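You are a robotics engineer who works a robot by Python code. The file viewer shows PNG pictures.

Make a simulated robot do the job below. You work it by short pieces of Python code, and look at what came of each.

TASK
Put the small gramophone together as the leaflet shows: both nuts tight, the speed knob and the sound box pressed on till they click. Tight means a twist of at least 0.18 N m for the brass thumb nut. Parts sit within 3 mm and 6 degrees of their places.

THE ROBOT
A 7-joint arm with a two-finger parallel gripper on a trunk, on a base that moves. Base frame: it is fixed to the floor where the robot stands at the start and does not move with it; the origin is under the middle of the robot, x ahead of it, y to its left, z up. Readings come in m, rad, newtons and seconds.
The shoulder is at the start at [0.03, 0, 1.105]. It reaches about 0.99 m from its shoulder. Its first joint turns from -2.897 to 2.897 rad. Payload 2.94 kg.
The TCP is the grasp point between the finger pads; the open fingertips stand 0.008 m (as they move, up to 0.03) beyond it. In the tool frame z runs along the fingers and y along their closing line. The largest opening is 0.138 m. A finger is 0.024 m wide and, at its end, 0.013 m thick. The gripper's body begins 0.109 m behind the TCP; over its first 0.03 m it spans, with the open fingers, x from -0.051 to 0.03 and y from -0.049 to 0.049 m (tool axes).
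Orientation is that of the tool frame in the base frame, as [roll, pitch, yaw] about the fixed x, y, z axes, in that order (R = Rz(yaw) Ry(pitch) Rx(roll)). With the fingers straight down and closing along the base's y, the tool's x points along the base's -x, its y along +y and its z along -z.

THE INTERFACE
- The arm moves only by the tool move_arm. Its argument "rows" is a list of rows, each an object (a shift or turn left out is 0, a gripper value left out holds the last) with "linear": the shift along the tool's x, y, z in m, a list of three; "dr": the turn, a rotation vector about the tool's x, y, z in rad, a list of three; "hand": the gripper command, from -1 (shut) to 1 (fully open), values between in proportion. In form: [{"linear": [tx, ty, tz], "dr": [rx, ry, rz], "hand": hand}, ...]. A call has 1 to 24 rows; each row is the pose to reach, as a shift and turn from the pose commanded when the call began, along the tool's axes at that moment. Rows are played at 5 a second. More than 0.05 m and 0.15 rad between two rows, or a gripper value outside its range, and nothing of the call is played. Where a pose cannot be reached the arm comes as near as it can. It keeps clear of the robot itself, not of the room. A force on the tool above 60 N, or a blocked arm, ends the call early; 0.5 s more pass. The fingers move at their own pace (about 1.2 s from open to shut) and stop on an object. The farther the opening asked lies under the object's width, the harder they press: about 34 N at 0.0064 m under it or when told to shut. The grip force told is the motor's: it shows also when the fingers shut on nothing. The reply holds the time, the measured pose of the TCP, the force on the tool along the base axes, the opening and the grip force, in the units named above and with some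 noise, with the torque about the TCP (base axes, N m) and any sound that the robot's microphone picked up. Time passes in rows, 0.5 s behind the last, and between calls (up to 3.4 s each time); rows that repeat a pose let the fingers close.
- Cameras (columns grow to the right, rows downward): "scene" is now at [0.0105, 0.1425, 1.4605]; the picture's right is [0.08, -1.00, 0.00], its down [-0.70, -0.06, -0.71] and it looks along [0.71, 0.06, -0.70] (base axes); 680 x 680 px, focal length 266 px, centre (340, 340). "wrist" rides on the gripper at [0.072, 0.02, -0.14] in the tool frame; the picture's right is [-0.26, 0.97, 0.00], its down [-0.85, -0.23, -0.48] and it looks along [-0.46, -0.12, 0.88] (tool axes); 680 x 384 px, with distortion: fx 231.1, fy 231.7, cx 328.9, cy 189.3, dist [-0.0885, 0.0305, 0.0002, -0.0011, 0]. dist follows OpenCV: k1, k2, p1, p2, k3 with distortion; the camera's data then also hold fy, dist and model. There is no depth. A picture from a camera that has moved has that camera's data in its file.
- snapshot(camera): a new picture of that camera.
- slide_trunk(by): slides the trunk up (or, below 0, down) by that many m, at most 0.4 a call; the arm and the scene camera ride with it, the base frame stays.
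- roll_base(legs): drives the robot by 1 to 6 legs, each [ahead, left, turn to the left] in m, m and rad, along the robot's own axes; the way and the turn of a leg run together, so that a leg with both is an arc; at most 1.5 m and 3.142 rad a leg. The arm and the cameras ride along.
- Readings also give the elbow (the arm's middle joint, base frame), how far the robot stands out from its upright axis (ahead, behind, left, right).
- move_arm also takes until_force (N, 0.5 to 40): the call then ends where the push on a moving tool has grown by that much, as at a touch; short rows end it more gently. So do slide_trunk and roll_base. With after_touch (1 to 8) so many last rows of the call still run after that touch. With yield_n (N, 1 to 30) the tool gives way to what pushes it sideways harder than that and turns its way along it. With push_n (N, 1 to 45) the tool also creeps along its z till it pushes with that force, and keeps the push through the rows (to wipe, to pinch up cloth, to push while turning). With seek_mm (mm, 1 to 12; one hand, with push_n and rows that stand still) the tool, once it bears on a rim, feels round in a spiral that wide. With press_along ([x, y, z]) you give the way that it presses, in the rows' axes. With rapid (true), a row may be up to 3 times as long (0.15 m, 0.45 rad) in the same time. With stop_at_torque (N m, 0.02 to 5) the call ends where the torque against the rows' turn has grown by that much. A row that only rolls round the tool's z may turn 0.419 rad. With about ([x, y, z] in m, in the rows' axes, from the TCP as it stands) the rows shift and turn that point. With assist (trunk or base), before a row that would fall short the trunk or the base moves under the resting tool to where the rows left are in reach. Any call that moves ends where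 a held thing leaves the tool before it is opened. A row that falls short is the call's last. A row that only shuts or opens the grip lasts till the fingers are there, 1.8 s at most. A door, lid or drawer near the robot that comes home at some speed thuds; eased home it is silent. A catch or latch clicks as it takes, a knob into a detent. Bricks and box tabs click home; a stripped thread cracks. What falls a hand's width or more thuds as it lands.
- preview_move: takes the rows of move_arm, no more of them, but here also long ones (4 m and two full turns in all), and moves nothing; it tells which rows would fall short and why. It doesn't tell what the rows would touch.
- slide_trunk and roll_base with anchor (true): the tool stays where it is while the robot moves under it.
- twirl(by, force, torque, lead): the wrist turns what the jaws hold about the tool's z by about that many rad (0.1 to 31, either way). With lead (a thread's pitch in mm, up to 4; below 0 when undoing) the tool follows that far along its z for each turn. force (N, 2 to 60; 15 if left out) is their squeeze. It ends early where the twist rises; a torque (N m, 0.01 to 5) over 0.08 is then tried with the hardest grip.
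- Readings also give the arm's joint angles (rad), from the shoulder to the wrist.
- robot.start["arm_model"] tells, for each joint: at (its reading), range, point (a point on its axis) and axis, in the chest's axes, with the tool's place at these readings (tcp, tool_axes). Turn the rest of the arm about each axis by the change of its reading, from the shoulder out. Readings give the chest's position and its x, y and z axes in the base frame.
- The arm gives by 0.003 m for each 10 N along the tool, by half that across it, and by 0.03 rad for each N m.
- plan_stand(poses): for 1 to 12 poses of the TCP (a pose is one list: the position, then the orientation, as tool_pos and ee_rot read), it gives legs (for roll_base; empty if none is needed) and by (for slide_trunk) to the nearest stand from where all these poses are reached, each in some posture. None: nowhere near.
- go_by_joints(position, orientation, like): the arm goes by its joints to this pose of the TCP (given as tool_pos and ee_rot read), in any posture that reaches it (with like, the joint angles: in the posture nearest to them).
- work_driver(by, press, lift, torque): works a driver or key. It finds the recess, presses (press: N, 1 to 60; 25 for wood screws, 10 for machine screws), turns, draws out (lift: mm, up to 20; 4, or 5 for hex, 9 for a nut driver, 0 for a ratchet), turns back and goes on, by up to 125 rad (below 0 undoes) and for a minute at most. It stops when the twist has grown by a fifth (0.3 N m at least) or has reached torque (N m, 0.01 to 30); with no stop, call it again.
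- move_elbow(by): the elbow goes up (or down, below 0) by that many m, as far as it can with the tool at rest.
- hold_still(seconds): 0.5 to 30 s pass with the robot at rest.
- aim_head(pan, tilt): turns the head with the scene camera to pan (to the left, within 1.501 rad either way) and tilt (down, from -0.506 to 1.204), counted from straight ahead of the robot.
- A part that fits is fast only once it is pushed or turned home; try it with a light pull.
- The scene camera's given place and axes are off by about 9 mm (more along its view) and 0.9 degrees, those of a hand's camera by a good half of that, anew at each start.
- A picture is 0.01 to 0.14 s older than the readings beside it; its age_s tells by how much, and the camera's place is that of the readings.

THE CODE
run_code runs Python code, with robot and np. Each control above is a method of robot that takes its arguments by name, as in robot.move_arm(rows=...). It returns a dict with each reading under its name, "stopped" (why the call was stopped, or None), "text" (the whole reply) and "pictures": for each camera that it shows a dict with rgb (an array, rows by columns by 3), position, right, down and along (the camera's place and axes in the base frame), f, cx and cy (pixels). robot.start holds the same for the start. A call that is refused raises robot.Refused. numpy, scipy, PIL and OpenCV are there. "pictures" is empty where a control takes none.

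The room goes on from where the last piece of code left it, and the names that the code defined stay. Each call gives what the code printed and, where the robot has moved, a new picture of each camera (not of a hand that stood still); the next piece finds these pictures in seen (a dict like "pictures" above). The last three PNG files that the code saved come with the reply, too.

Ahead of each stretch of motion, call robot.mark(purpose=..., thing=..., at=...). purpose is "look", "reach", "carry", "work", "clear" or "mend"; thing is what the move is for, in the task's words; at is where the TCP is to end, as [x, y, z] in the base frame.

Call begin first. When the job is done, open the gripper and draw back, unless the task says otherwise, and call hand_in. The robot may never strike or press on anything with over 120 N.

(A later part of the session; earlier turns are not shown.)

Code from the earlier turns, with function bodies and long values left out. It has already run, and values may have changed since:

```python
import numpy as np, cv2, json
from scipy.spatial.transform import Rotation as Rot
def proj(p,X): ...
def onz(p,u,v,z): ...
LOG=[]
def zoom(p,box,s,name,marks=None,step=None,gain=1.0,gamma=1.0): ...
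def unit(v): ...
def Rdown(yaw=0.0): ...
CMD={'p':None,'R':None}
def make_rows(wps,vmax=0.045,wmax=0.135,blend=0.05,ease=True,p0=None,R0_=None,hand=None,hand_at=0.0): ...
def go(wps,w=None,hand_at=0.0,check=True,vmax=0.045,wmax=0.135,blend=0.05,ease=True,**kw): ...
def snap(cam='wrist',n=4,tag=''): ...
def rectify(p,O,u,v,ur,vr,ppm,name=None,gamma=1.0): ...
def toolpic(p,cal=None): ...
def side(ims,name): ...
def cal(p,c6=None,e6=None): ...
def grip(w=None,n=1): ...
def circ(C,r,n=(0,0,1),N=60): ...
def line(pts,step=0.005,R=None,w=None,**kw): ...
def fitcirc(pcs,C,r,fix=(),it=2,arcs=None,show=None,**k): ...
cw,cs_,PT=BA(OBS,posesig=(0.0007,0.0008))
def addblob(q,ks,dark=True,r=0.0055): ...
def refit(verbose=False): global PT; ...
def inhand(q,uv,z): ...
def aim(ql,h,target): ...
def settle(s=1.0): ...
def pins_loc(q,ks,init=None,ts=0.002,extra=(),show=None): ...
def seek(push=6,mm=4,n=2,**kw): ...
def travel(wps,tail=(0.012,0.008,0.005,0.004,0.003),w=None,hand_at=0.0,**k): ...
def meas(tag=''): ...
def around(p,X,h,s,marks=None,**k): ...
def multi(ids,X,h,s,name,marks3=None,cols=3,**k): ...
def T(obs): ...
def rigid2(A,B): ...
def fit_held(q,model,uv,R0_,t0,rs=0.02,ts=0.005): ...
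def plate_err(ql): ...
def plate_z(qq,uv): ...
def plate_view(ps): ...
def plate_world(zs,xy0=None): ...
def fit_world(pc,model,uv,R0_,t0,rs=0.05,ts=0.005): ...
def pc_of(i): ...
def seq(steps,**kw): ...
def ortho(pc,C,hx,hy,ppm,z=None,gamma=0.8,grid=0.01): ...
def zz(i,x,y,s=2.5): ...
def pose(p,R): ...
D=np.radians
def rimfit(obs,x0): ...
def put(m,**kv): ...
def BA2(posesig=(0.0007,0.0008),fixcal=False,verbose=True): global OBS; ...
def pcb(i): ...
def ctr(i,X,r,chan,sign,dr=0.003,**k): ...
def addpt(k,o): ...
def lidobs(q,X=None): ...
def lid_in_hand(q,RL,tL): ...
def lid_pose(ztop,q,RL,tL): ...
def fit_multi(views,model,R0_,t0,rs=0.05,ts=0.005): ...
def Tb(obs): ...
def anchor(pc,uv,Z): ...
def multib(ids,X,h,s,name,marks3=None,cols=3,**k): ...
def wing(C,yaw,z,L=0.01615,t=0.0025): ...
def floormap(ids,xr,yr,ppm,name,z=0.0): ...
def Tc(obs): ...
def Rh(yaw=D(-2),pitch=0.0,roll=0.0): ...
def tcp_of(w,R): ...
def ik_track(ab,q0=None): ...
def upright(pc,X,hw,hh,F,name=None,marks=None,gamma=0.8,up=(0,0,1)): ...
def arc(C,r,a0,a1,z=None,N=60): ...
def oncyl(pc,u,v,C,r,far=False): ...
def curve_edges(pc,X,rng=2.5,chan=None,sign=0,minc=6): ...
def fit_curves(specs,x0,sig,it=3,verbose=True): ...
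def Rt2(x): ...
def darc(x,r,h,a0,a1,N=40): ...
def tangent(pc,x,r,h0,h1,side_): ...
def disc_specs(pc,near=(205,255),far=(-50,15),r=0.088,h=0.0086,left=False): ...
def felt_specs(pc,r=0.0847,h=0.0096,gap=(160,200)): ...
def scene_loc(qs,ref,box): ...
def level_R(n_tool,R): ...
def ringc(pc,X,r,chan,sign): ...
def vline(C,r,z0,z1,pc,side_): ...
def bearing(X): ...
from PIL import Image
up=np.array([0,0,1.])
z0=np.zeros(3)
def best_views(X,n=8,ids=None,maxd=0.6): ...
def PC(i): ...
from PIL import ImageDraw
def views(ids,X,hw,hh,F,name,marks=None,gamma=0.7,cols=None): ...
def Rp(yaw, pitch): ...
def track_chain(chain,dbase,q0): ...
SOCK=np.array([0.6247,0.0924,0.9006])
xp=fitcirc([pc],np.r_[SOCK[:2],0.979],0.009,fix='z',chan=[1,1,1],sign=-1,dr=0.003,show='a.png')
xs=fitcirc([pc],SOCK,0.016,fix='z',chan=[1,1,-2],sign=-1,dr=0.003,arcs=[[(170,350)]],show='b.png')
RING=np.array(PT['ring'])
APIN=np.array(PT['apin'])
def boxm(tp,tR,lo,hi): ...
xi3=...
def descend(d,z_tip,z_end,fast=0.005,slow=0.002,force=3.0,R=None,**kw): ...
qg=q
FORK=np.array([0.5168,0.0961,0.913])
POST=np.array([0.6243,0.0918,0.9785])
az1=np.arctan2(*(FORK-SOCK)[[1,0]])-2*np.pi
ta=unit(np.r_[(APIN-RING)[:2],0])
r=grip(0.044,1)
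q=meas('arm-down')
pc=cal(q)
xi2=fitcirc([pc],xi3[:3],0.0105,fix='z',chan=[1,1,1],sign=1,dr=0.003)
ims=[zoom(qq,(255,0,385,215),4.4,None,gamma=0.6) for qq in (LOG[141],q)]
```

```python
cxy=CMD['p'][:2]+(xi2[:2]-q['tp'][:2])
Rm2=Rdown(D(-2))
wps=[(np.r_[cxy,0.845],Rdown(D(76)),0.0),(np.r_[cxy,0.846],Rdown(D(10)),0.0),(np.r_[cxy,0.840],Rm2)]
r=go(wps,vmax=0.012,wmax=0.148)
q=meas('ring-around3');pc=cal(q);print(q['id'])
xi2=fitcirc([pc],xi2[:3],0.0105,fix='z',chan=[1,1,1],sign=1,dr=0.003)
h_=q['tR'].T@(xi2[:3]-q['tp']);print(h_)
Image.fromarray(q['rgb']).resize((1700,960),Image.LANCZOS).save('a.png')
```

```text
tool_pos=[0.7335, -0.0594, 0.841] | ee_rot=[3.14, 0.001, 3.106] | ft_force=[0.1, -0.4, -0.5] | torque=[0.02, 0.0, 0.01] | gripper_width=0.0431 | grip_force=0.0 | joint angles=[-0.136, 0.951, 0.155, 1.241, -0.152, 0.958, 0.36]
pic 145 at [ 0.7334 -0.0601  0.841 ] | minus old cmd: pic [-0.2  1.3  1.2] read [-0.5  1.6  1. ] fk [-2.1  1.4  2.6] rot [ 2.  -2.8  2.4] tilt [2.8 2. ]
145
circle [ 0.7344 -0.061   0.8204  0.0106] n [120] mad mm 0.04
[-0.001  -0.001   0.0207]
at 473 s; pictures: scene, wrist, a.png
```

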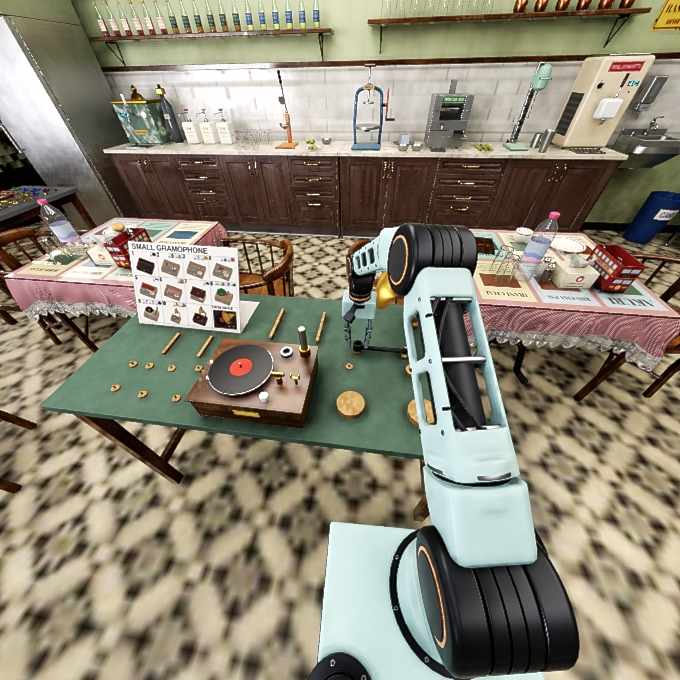

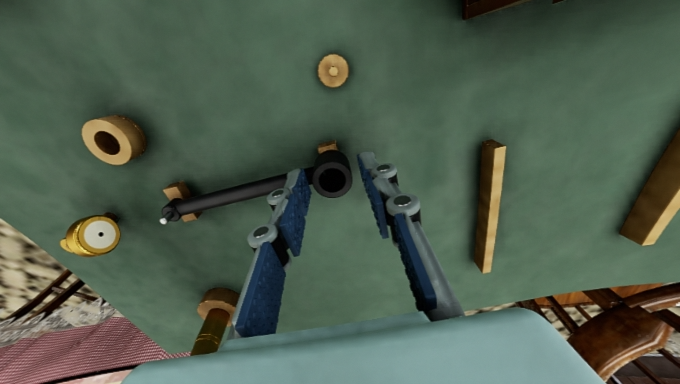

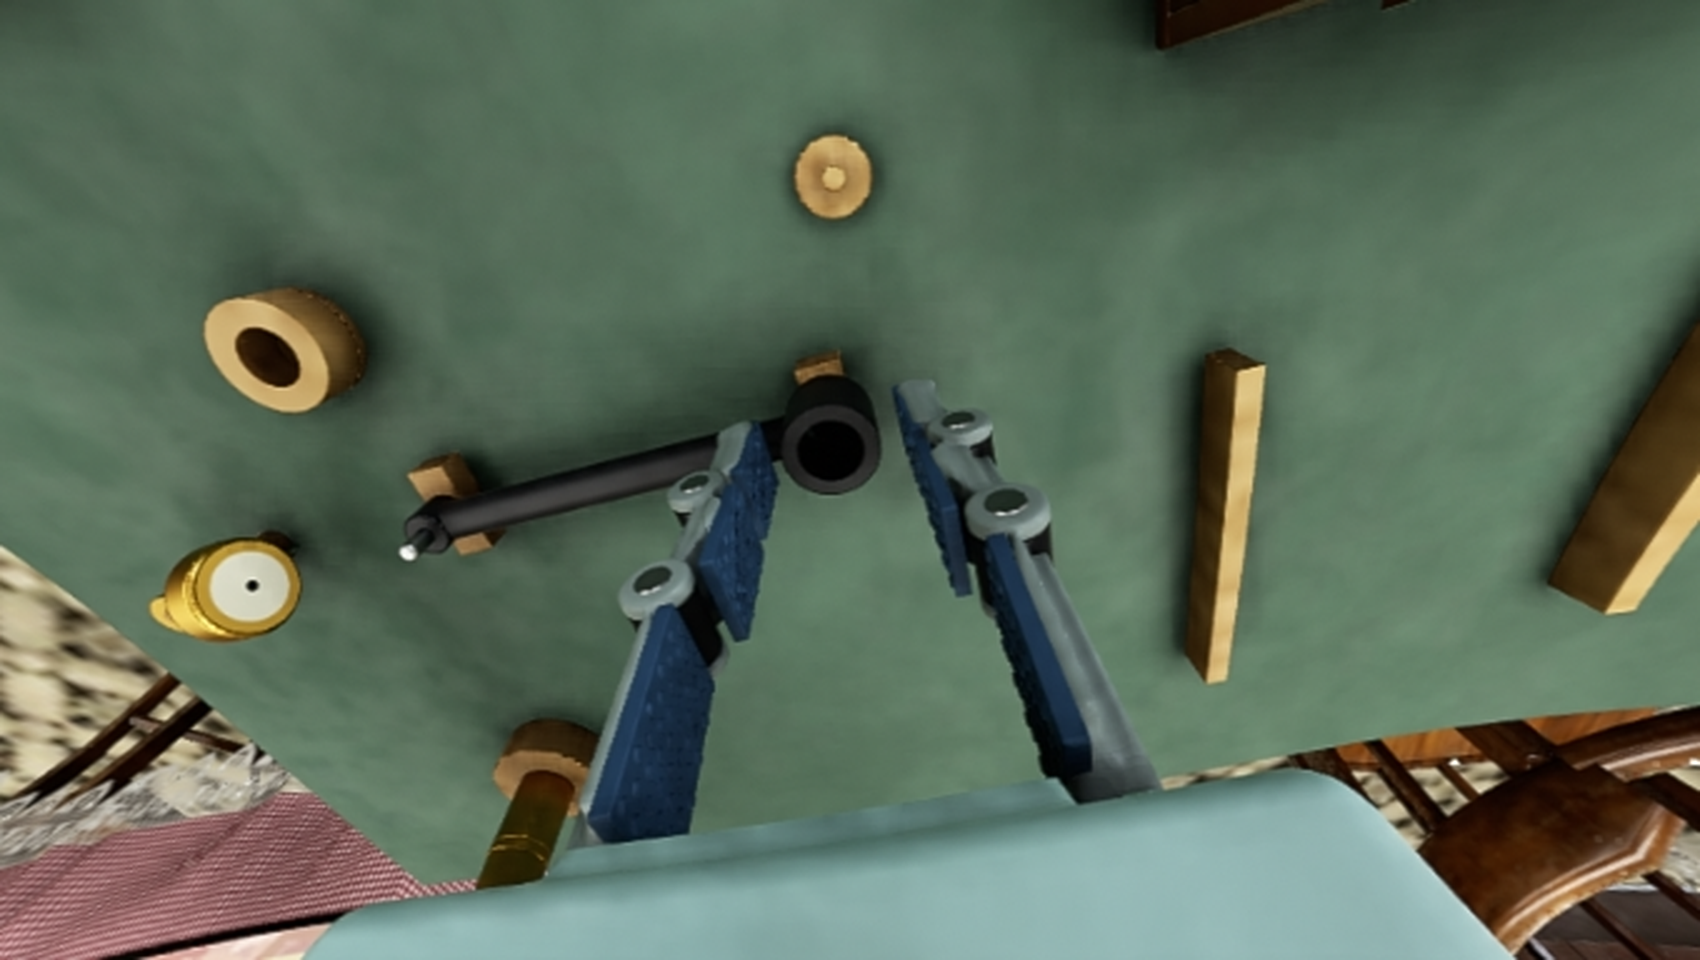

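```python
r=seq([(np.array([0.0004,-0.0005,-0.001]),z0,None),(np.array([0.0007,-0.0008,-0.0022]),z0,None),(np.array([0.0007,-0.0008,-0.0022]),z0,0.037),(np.array([0.0007,-0.0008,-0.0022]),z0,0.026),(np.array([0.0007,-0.0008,-0.0022]),z0,0.026)])
qg=meas('ring-grip2');pcg=cal(qg);print(qg['id'])
xi3=fitcirc([pcg],xi2[:3],0.0105,fix='z',chan=[1,1,1],sign=1,dr=0.003)
h_ring=qg['tR'].T@(xi3[:3]-qg['tp']);print(h_ring)
assert 0.030<r['gripper_width']<0.034
robot.mark(purpose="carry",thing="tone arm",at=[POST[0],POST[1],0.947])
r=line([[0,0,0.022]],step=0.008)
q=meas('arm-lifted2');pc=cal(q);print(q['id'])
ims=[np.array(zoom(qq,(145,140,375,240),7,None,gamma=0.6)) for qq in (qg,q)]
Image.fromarray(np.vstack(ims)).save('a.png')
```

```text
tool_pos=[0.7338, -0.0601, 0.8389] | ee_rot=[-3.142, 0.002, 3.108] | ft_force=[-0.2, -0.5, -0.2] | torque=[-0.08, 0.02, 0.01] | gripper_width=0.032 | grip_force=26.5 | joint angles=[-0.134, 0.958, 0.154, 1.236, -0.154, 0.956, 0.356]
   >> mean force: [0.01, 0.36, 0.11]
pic 146 at [ 0.7339 -0.0607  0.8388] | minus old cmd: pic [ 0.2  0.7 -0.9] read [-0.3  0.8  0.1] fk [-0.7 -0.5  0.9] rot [1.3 1.5 1.7] tilt [-0.7  1.9]
146
circle [ 0.7339 -0.0606  0.8204  0.0107] n [120] mad mm 0.06
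[0.0001 0.0001 0.0185]
tool_pos=[0.7345, -0.0616, 0.8611] | ee_rot=[3.14, 0.002, 3.108] | ft_force=[-0.3, -0.4, -0.4] | torque=[0.06, -0.03, -0.01] | gripper_width=0.032 | grip_force=26.2 | joint angles=[-0.129, 0.922, 0.157, 1.236, -0.147, 0.993, 0.351]
pic 147 at [ 0.734  -0.0617  0.8612] | minus old cmd: pic [ 0.8 -1.5  0.2] read [ 0.6 -0.9  0.3] fk [-1.1 -2.4  1.1] rot [ 2.2 -2.6  0.7] tilt [3.  3.2]
147
at 475 s; pictures: scene, wrist, a.png
```

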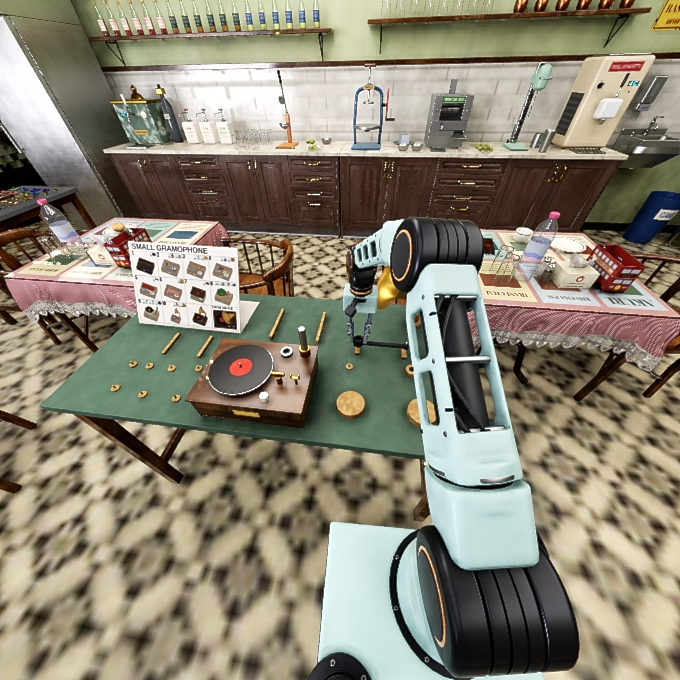

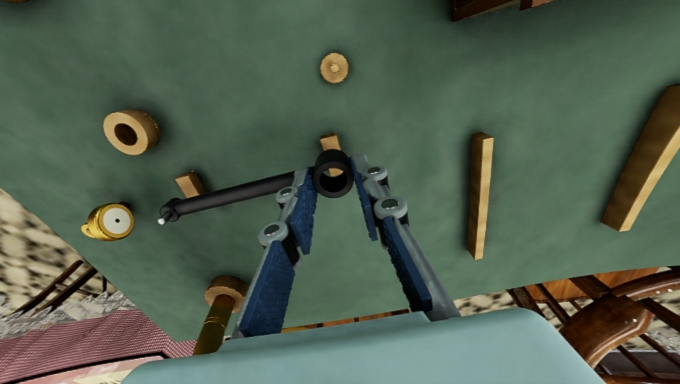

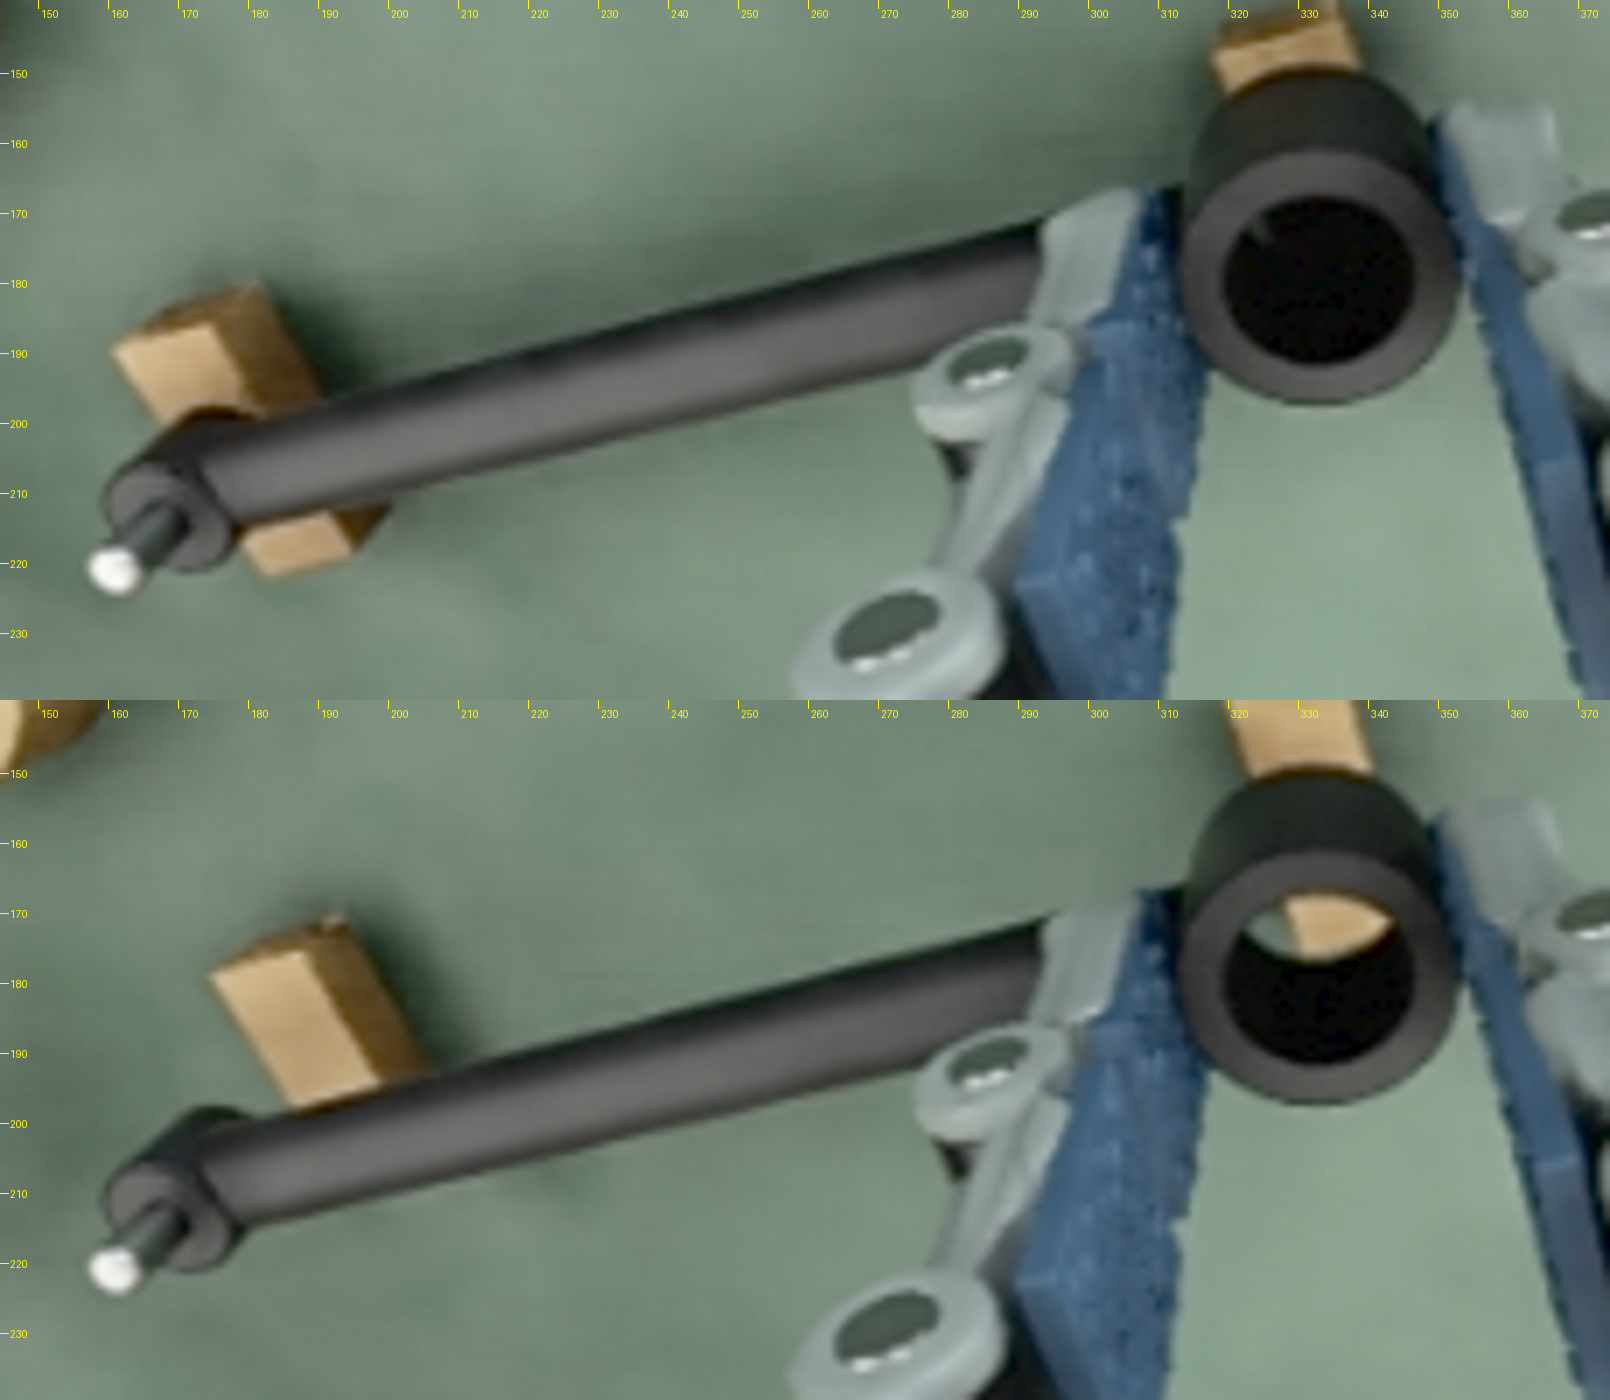

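```python
pin_w=onz(pcg,160.8,220.8,0.8208);print(pin_w,np.linalg.norm((pin_w-xi3[:3])[:2]))
h_pin=qg['tR'].T@(pin_w-qg['tp']);print(h_pin)
az0=np.arctan2(*(pin_w-xi3[:3])[[1,0]])
Rpl=Rot.from_euler('z',az1-az0).as_matrix()@qg['tR'];yaw_pl=np.arctan2(-Rpl[1,0],-Rpl[0,0]);Rpl=Rdown(yaw_pl);print(np.degrees([az0,yaw_pl]))
e=np.r_[(POST-Rpl@h_ring)[:2],1.034]
p0=CMD['p'].copy()
wps=[(p0+[-0.008,0.005,0.10],Rdown(D(-14)),0.05),(np.array([0.685,0.0,1.06]),Rdown(D(-54)),0.05),(np.r_[e[:2],1.063],Rpl,0.015),(e,Rpl)]
rows,ab=make_rows(wps,vmax=0.045);print(len(rows),robot.preview_move(rows=rows)['text'])
r=travel(wps,tail=(0.005,0.004,0.003),vmax=0.04,wmax=0.125)
q=meas('arm-over-post');pc=cal(q);print(q['id'])
s_=snap('scene',6,'arm-over-post');sid=len(LOG)-1
Image.fromarray(q['rgb']).resize((1700,960),Image.LANCZOS).save('a.png')
Cb=q['tp']+q['tR']@(h_ring+[0,0,0.028]);Ct=q['tp']+q['tR']@h_ring
pk=views([q['id'],cal(LOG[sid])],POST+[0,0,0.008],0.03,0.04,13000,'b.png',marks=[circ(POST,0.01),circ(Cb,0.0106),circ(Cb,0.016),circ(Ct,0.0106)],gamma=0.6)
```

```text
[ 0.7273 -0.2183  0.8208] 0.15783395743504777
[ 0.0015 -0.1578  0.0177]
[-92.3871 -91.4404]
15 every row is in reach
tool_pos=[0.6264, 0.093, 1.0328] | ee_rot=[-3.137, 0.003, 1.544] | ft_force=[-0.3, 0.3, -1.2] | torque=[-0.02, -0.05, -0.02] | gripper_width=0.032 | grip_force=27.1 | joint angles=[-0.583, 0.609, -0.086, 1.276, 0.051, 1.264, 2.105]
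pic 148 at [0.6255 0.0924 1.0337] | minus old cmd: pic [ 3.1  1.8 -0.6] read [ 2.2  1.2 -1.2] fk [0.4 0.1 0.2] rot [-1.7  2.2  0.9] tilt [-2.2 -1.7]
148
at 479 s; pictures: scene, wrist, a.png, b.png
```

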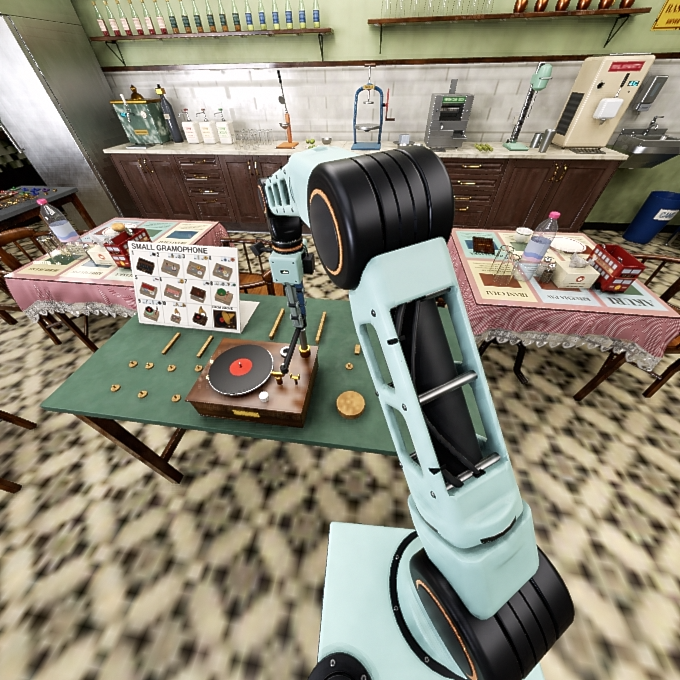

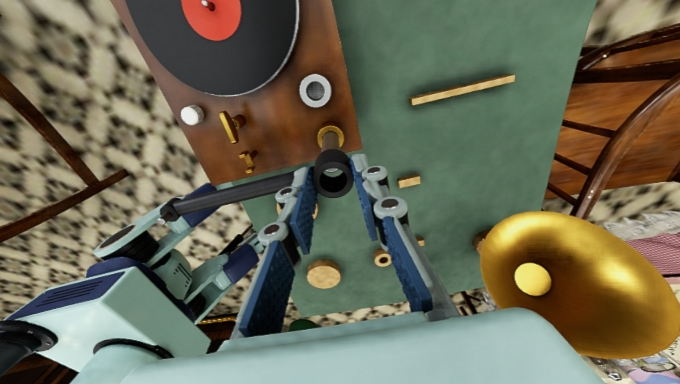

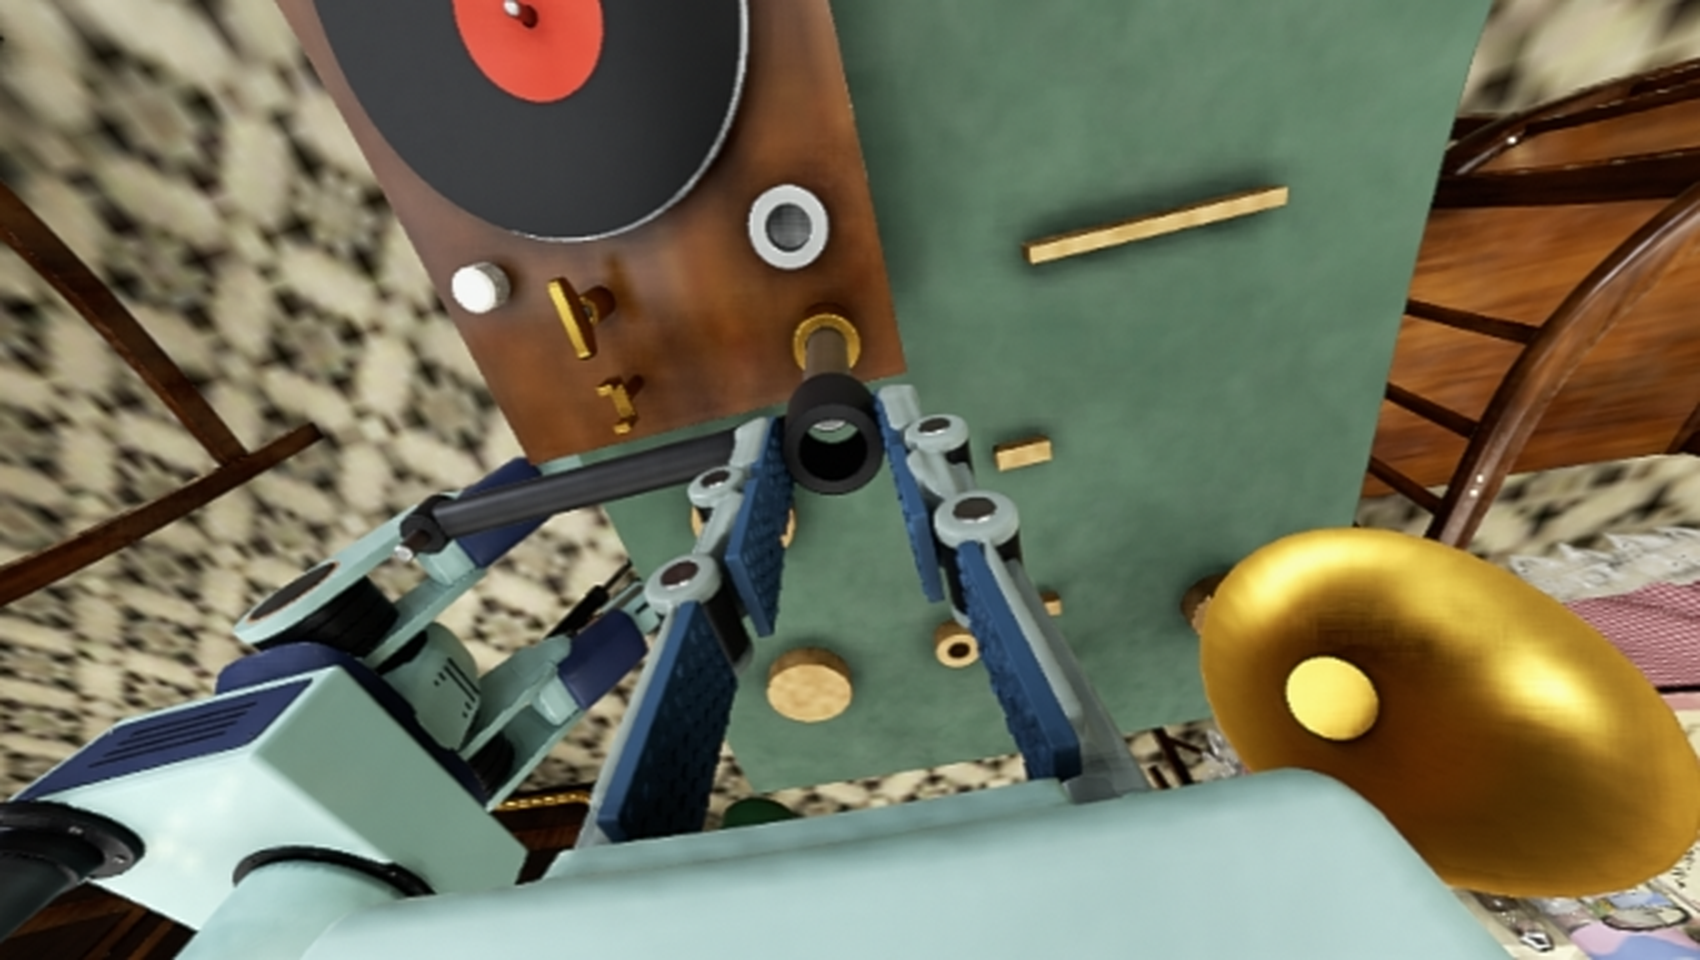

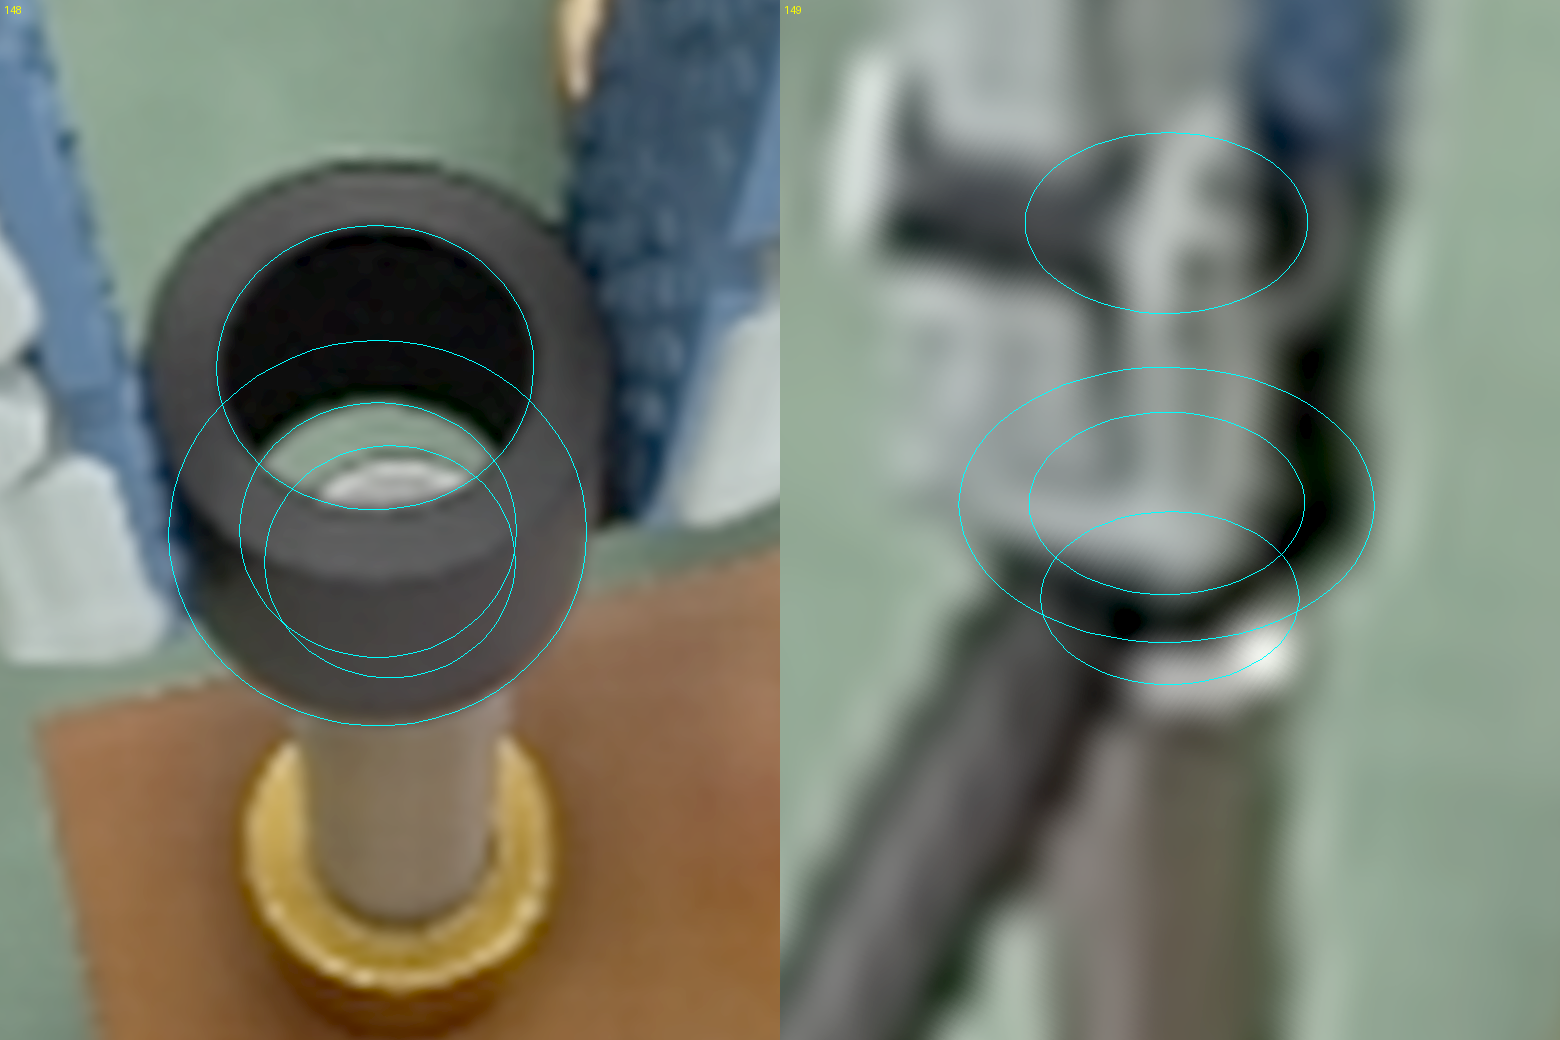

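```python
xs2=fitcirc([pc],SOCK,0.016,fix='z',chan=[1,1,-2],sign=-1,dr=0.003,arcs=[[(-10,170)]])
far=pk(398,458);print(far)
for zt in (0.976,0.9775,0.979):
    X=onz(pc,far[1],far[2],zt);v=unit(np.r_[(X-pc['position'])[:2],0]);C2=X-v*0.009
    C1=onz(cal(LOG[137]),*proj(cal(LOG[137]),xp[:3])[0],zt)
    print(zt,'rel socket: 148',(C2-xs2[:3])[:2]*1e3,'137',(C1-xs[:3])[:2]*1e3)
xr=fitcirc([pc],Ct,0.0106,fix='z',chan=[1,1,1],sign=1,dr=0.003,arcs=[[(170,350)]])
print(Ct,Cb)
fk1=np.array([0.5165,0.0855,0.913]);fk2=np.array([0.517,0.1067,0.913])
pkf=views([q['id'],135,133],FORK,0.022,0.022,14000,'a.png',marks=[fk1,fk2])
```

```text
circle [0.6234 0.0926 0.9006 0.0162] n [60] mad mm 0.1
(148, np.float64(330.823069636604), np.float64(171.80374060881377))
0.976 rel socket: 148 [ 0.0317 -1.6659] 137 [-0.0132  0.2718]
0.9775 rel socket: 148 [ 0.2181 -1.0081] 137 [-0.2205 -0.5071]
0.979 rel socket: 148 [ 0.4044 -0.3503] 137 [-0.4278 -1.286 ]
circle [0.6253 0.0924 1.0152 0.0107] n [60] mad mm 0.05
[0.6255 0.0925 1.0152] [0.6254 0.0924 0.9872]
at 479 s; pictures: a.png
```

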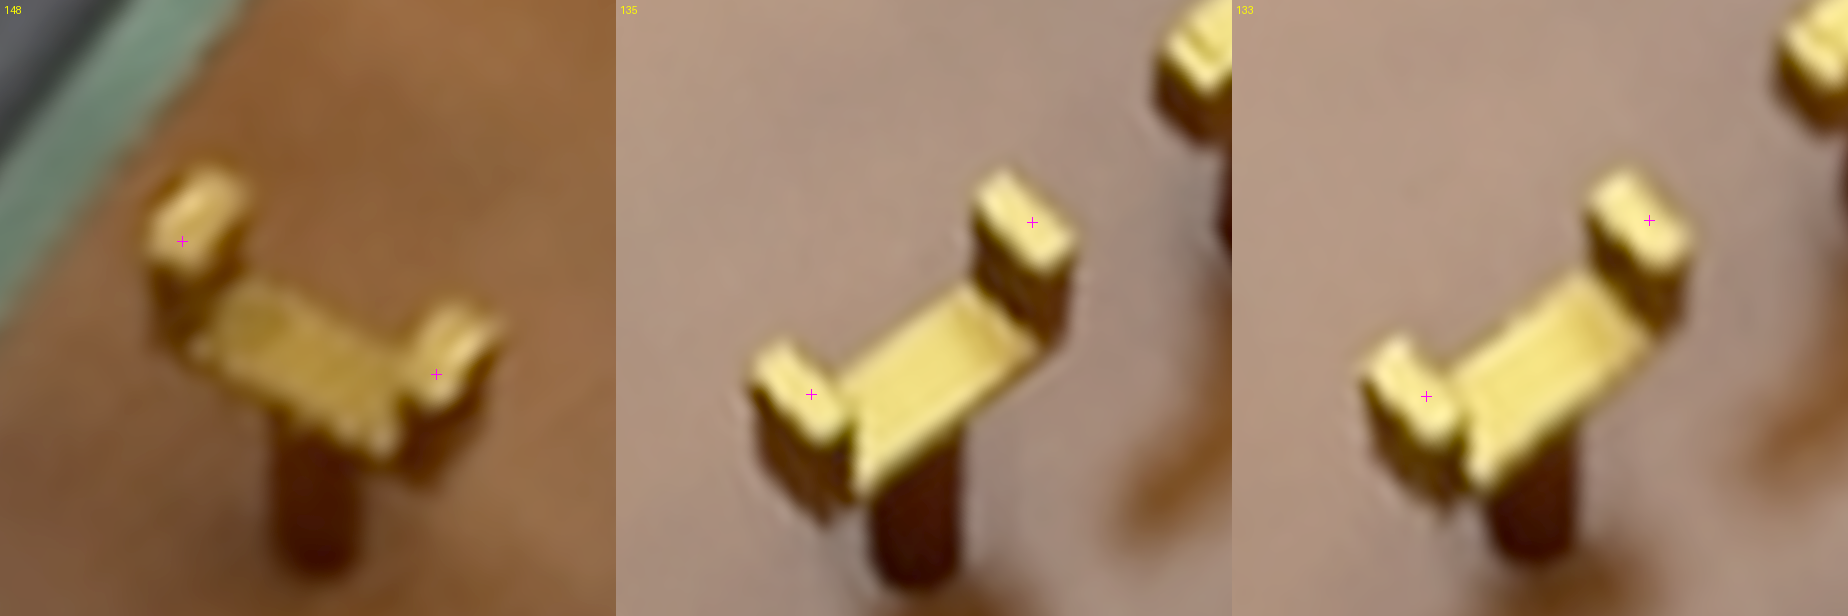

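```python
f1=onz(pc,*pkf(197,220)[1:],0.913);f2=onz(pc,*pkf(448,355)[1:],0.913);fc=(f1+f2)/2;print(f1,f2)
azf=np.arctan2(*(fc-xs2[:3])[[1,0]])
pin_now=onz(pc,160.8,220.8,(q['tp']+q['tR']@h_pin)[2]);aza=np.arctan2(*(pin_now-xr[:3])[[1,0]])
print(np.degrees([azf,aza]))
zoom(q,(150,195,190,230),14,'a.png',marks=[np.array([[160.8,220.8]])],gamma=0.6)
dy=(azf-aza+np.pi)%(2*np.pi)-np.pi
Rn=Rot.from_euler('z',dy).as_matrix()@CMD['R']
r=descend([-0.0019,-0.0004],z_tip=1.0245,z_end=0.985,fast=0.004,slow=0.0015,force=2.5,R=Rn)
q=meas('arm-on-post');pc=cal(q);print(q['id'])
```

```text
[0.5144 0.0855 0.913 ] [0.5152 0.1066 0.913 ]
[178.1858 178.0792]
tool_pos=[0.6242, 0.0923, 0.9846] | ee_rot=[-3.137, 0.003, 1.544] | ft_force=[-0.6, 0.8, 0.1] | torque=[0.02, -0.05, -0.02] | gripper_width=0.032 | grip_force=26.7 | joint angles=[-0.586, 0.644, -0.086, 1.361, 0.056, 1.143, 2.103]
pic 150 at [0.6238 0.0919 0.9849] | minus old cmd: pic [ 1.  -0.5 -0.4] read [ 0.6  0.3 -0.4] fk [-0.8 -0.5  0.5] rot [-2.5  0.8 -2.4] tilt [-1.5 -3. ]
150
at 483 s; pictures: scene, wrist, a.png
```

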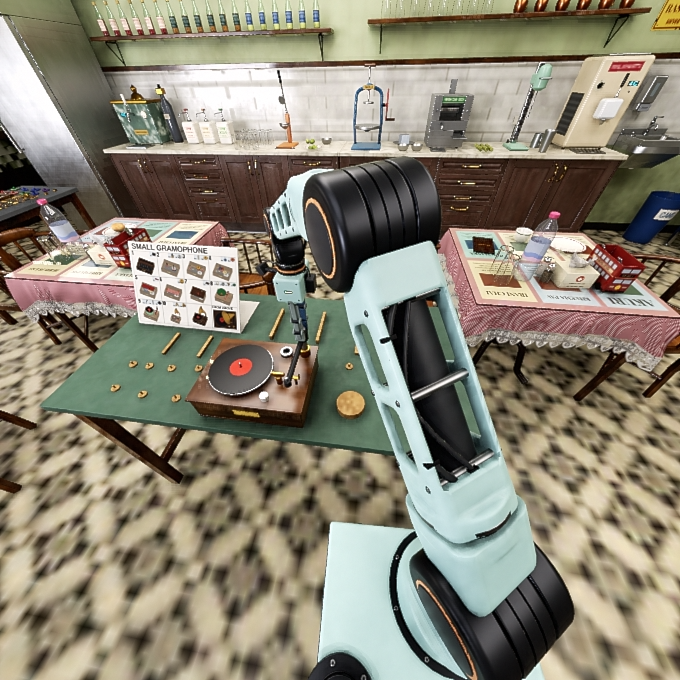

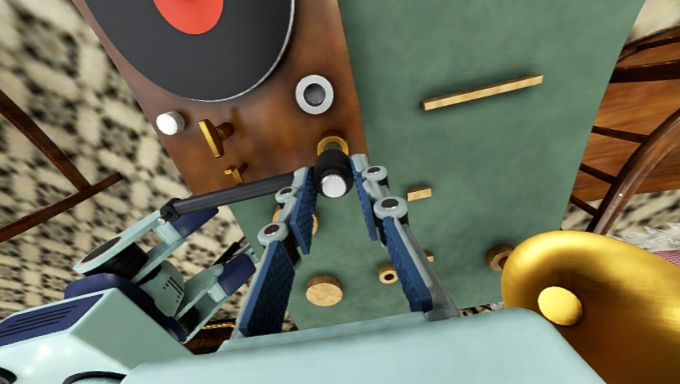

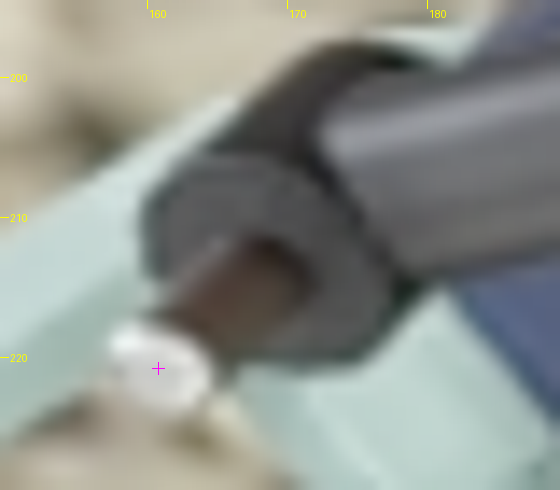

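```python
r=descend([0,0.0003],z_tip=0.954,z_end=0.9435,fast=0.005,slow=0.002,force=3.0)
q=meas('arm-seated');pc=cal(q);print(q['id'])
s_=snap('scene',6,'arm-seated');sid=len(LOG)-1
pk=views([q['id'],cal(LOG[sid])],np.array([0.55,0.095,0.91]),0.11,0.055,8000,'a.png',gamma=0.6,cols=1)
```

```text
tool_pos=[0.6241, 0.092, 0.9465] | ee_rot=[-3.137, 0.003, 1.544] | ft_force=[0.7, 0.4, -0.6] | torque=[0.0, -0.03, -0.01] | gripper_width=0.032 | grip_force=26.2 | joint angles=[-0.586, 0.686, -0.086, 1.401, 0.061, 1.061, 2.098]
   >> stopped in row 13: the force on the tool changed by as much as was asked; the commanded pose now lies on the row's line, as far along as the tool got
pic 151 at [0.624  0.0919 0.9469] | minus old cmd: pic [ 0.9 -0.3  0. ] read [ 0.3 -0.2 -0. ] fk [-0.4 -0.9  1.7] rot [-2.6  2.4 -1.2] tilt [-3.3 -3.8]
151
at 487 s; pictures: scene, wrist, a.png
```

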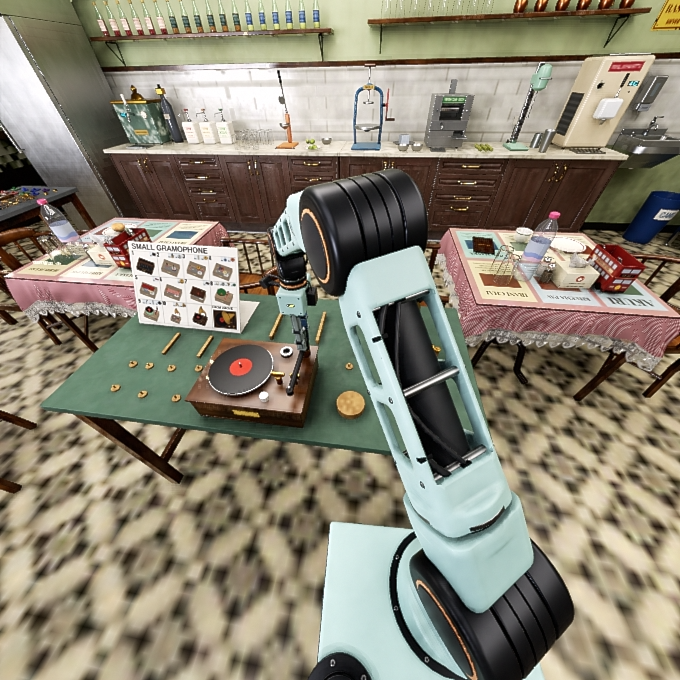

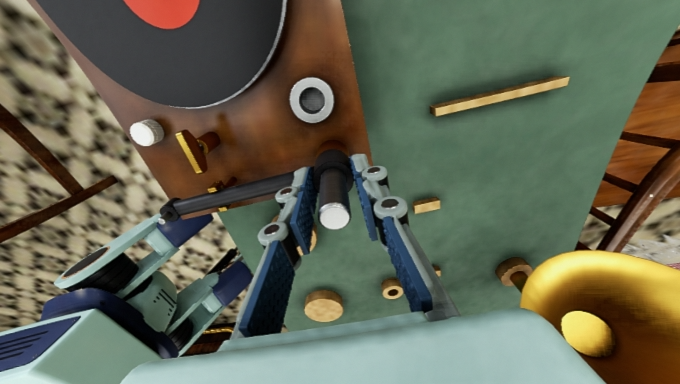

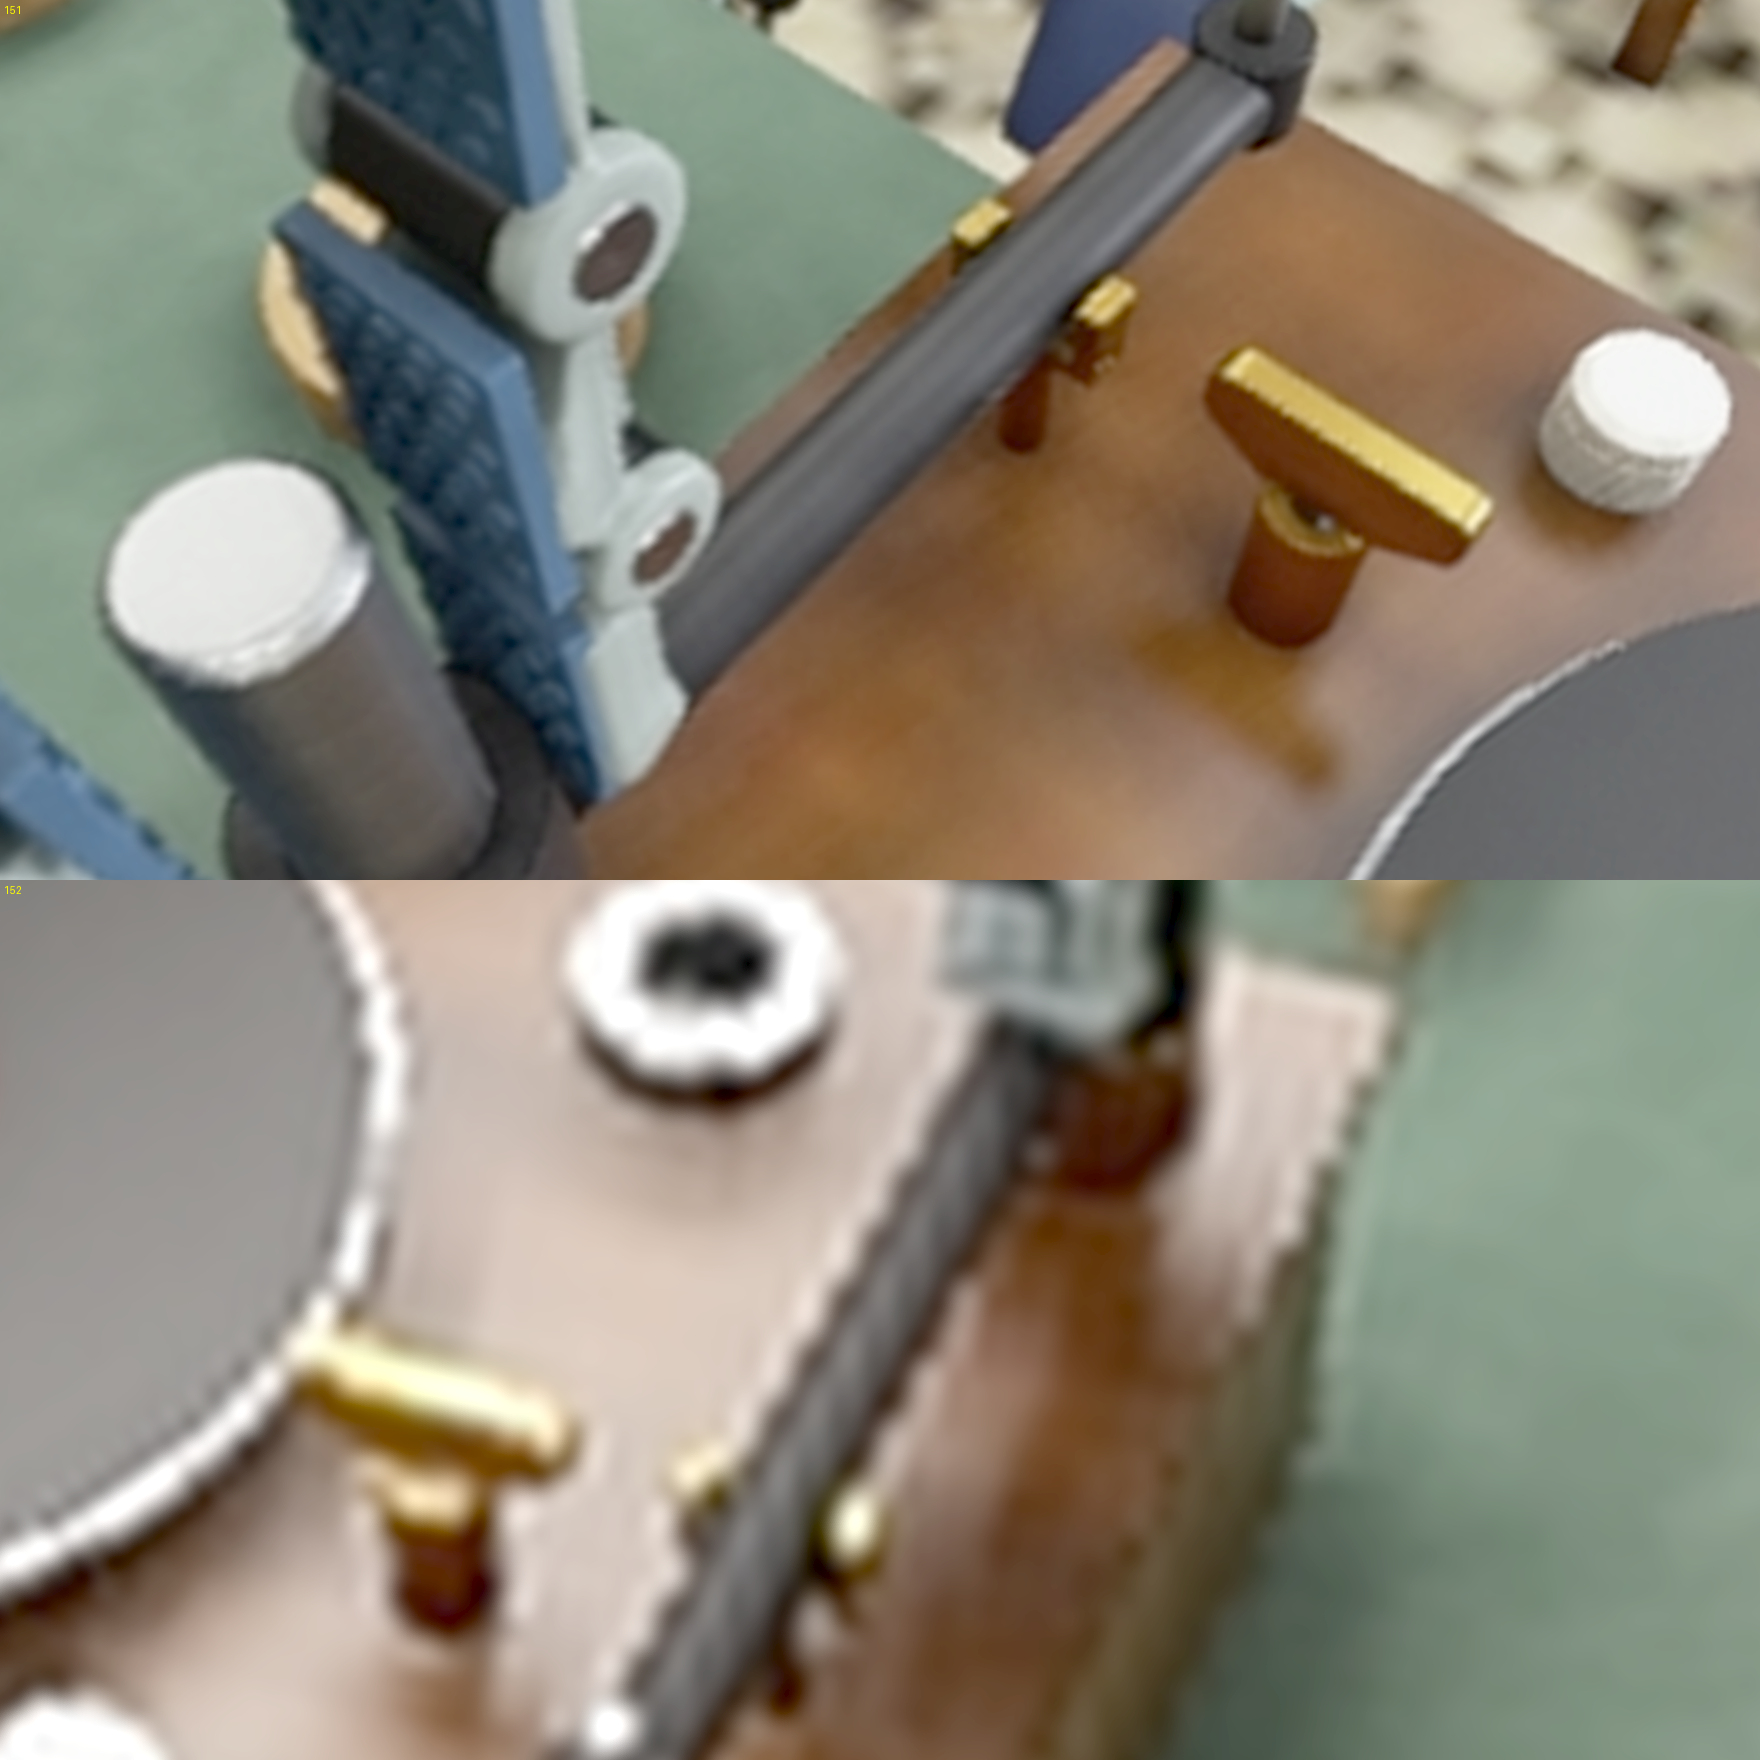

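```python
robot.mark(purpose="clear",thing="tone arm",at=[CMD['p'][0],CMD['p'][1],1.025])
r=grip(0.046,1)
q=meas('arm-released');pc=cal(q);print(q['id'])
SBC=np.array(PT['sbc'])
pk=views([128,130,132,68,145,147],SBC+[0,-0.012,0.0],0.034,0.034,9000,'a.png',gamma=0.7)
zoom(q,(145,140,375,240),7,'b.png',gamma=0.6)
```

```text
tool_pos=[0.6241, 0.092, 0.9465] | ee_rot=[-3.139, 0.003, 1.544] | ft_force=[-0.4, -0.3, 0.4] | torque=[-0.03, -0.02, -0.01] | gripper_width=0.0464 | grip_force=0.0 | joint angles=[-0.586, 0.686, -0.086, 1.401, 0.061, 1.061, 2.1]
   >> mean force: [-0.08, -0.1, 0.28]
pic 153 at [0.624  0.0918 0.947 ] | minus old cmd: pic [ 0.7  0.  -0.4] read [ 0.1  0.1 -0.4] fk [-0.5 -0.5  1.4] rot [-1.8  1.3 -0.9] tilt [-3.  -3.9]
153
at 487 s; pictures: scene, wrist, a.png, b.png
```

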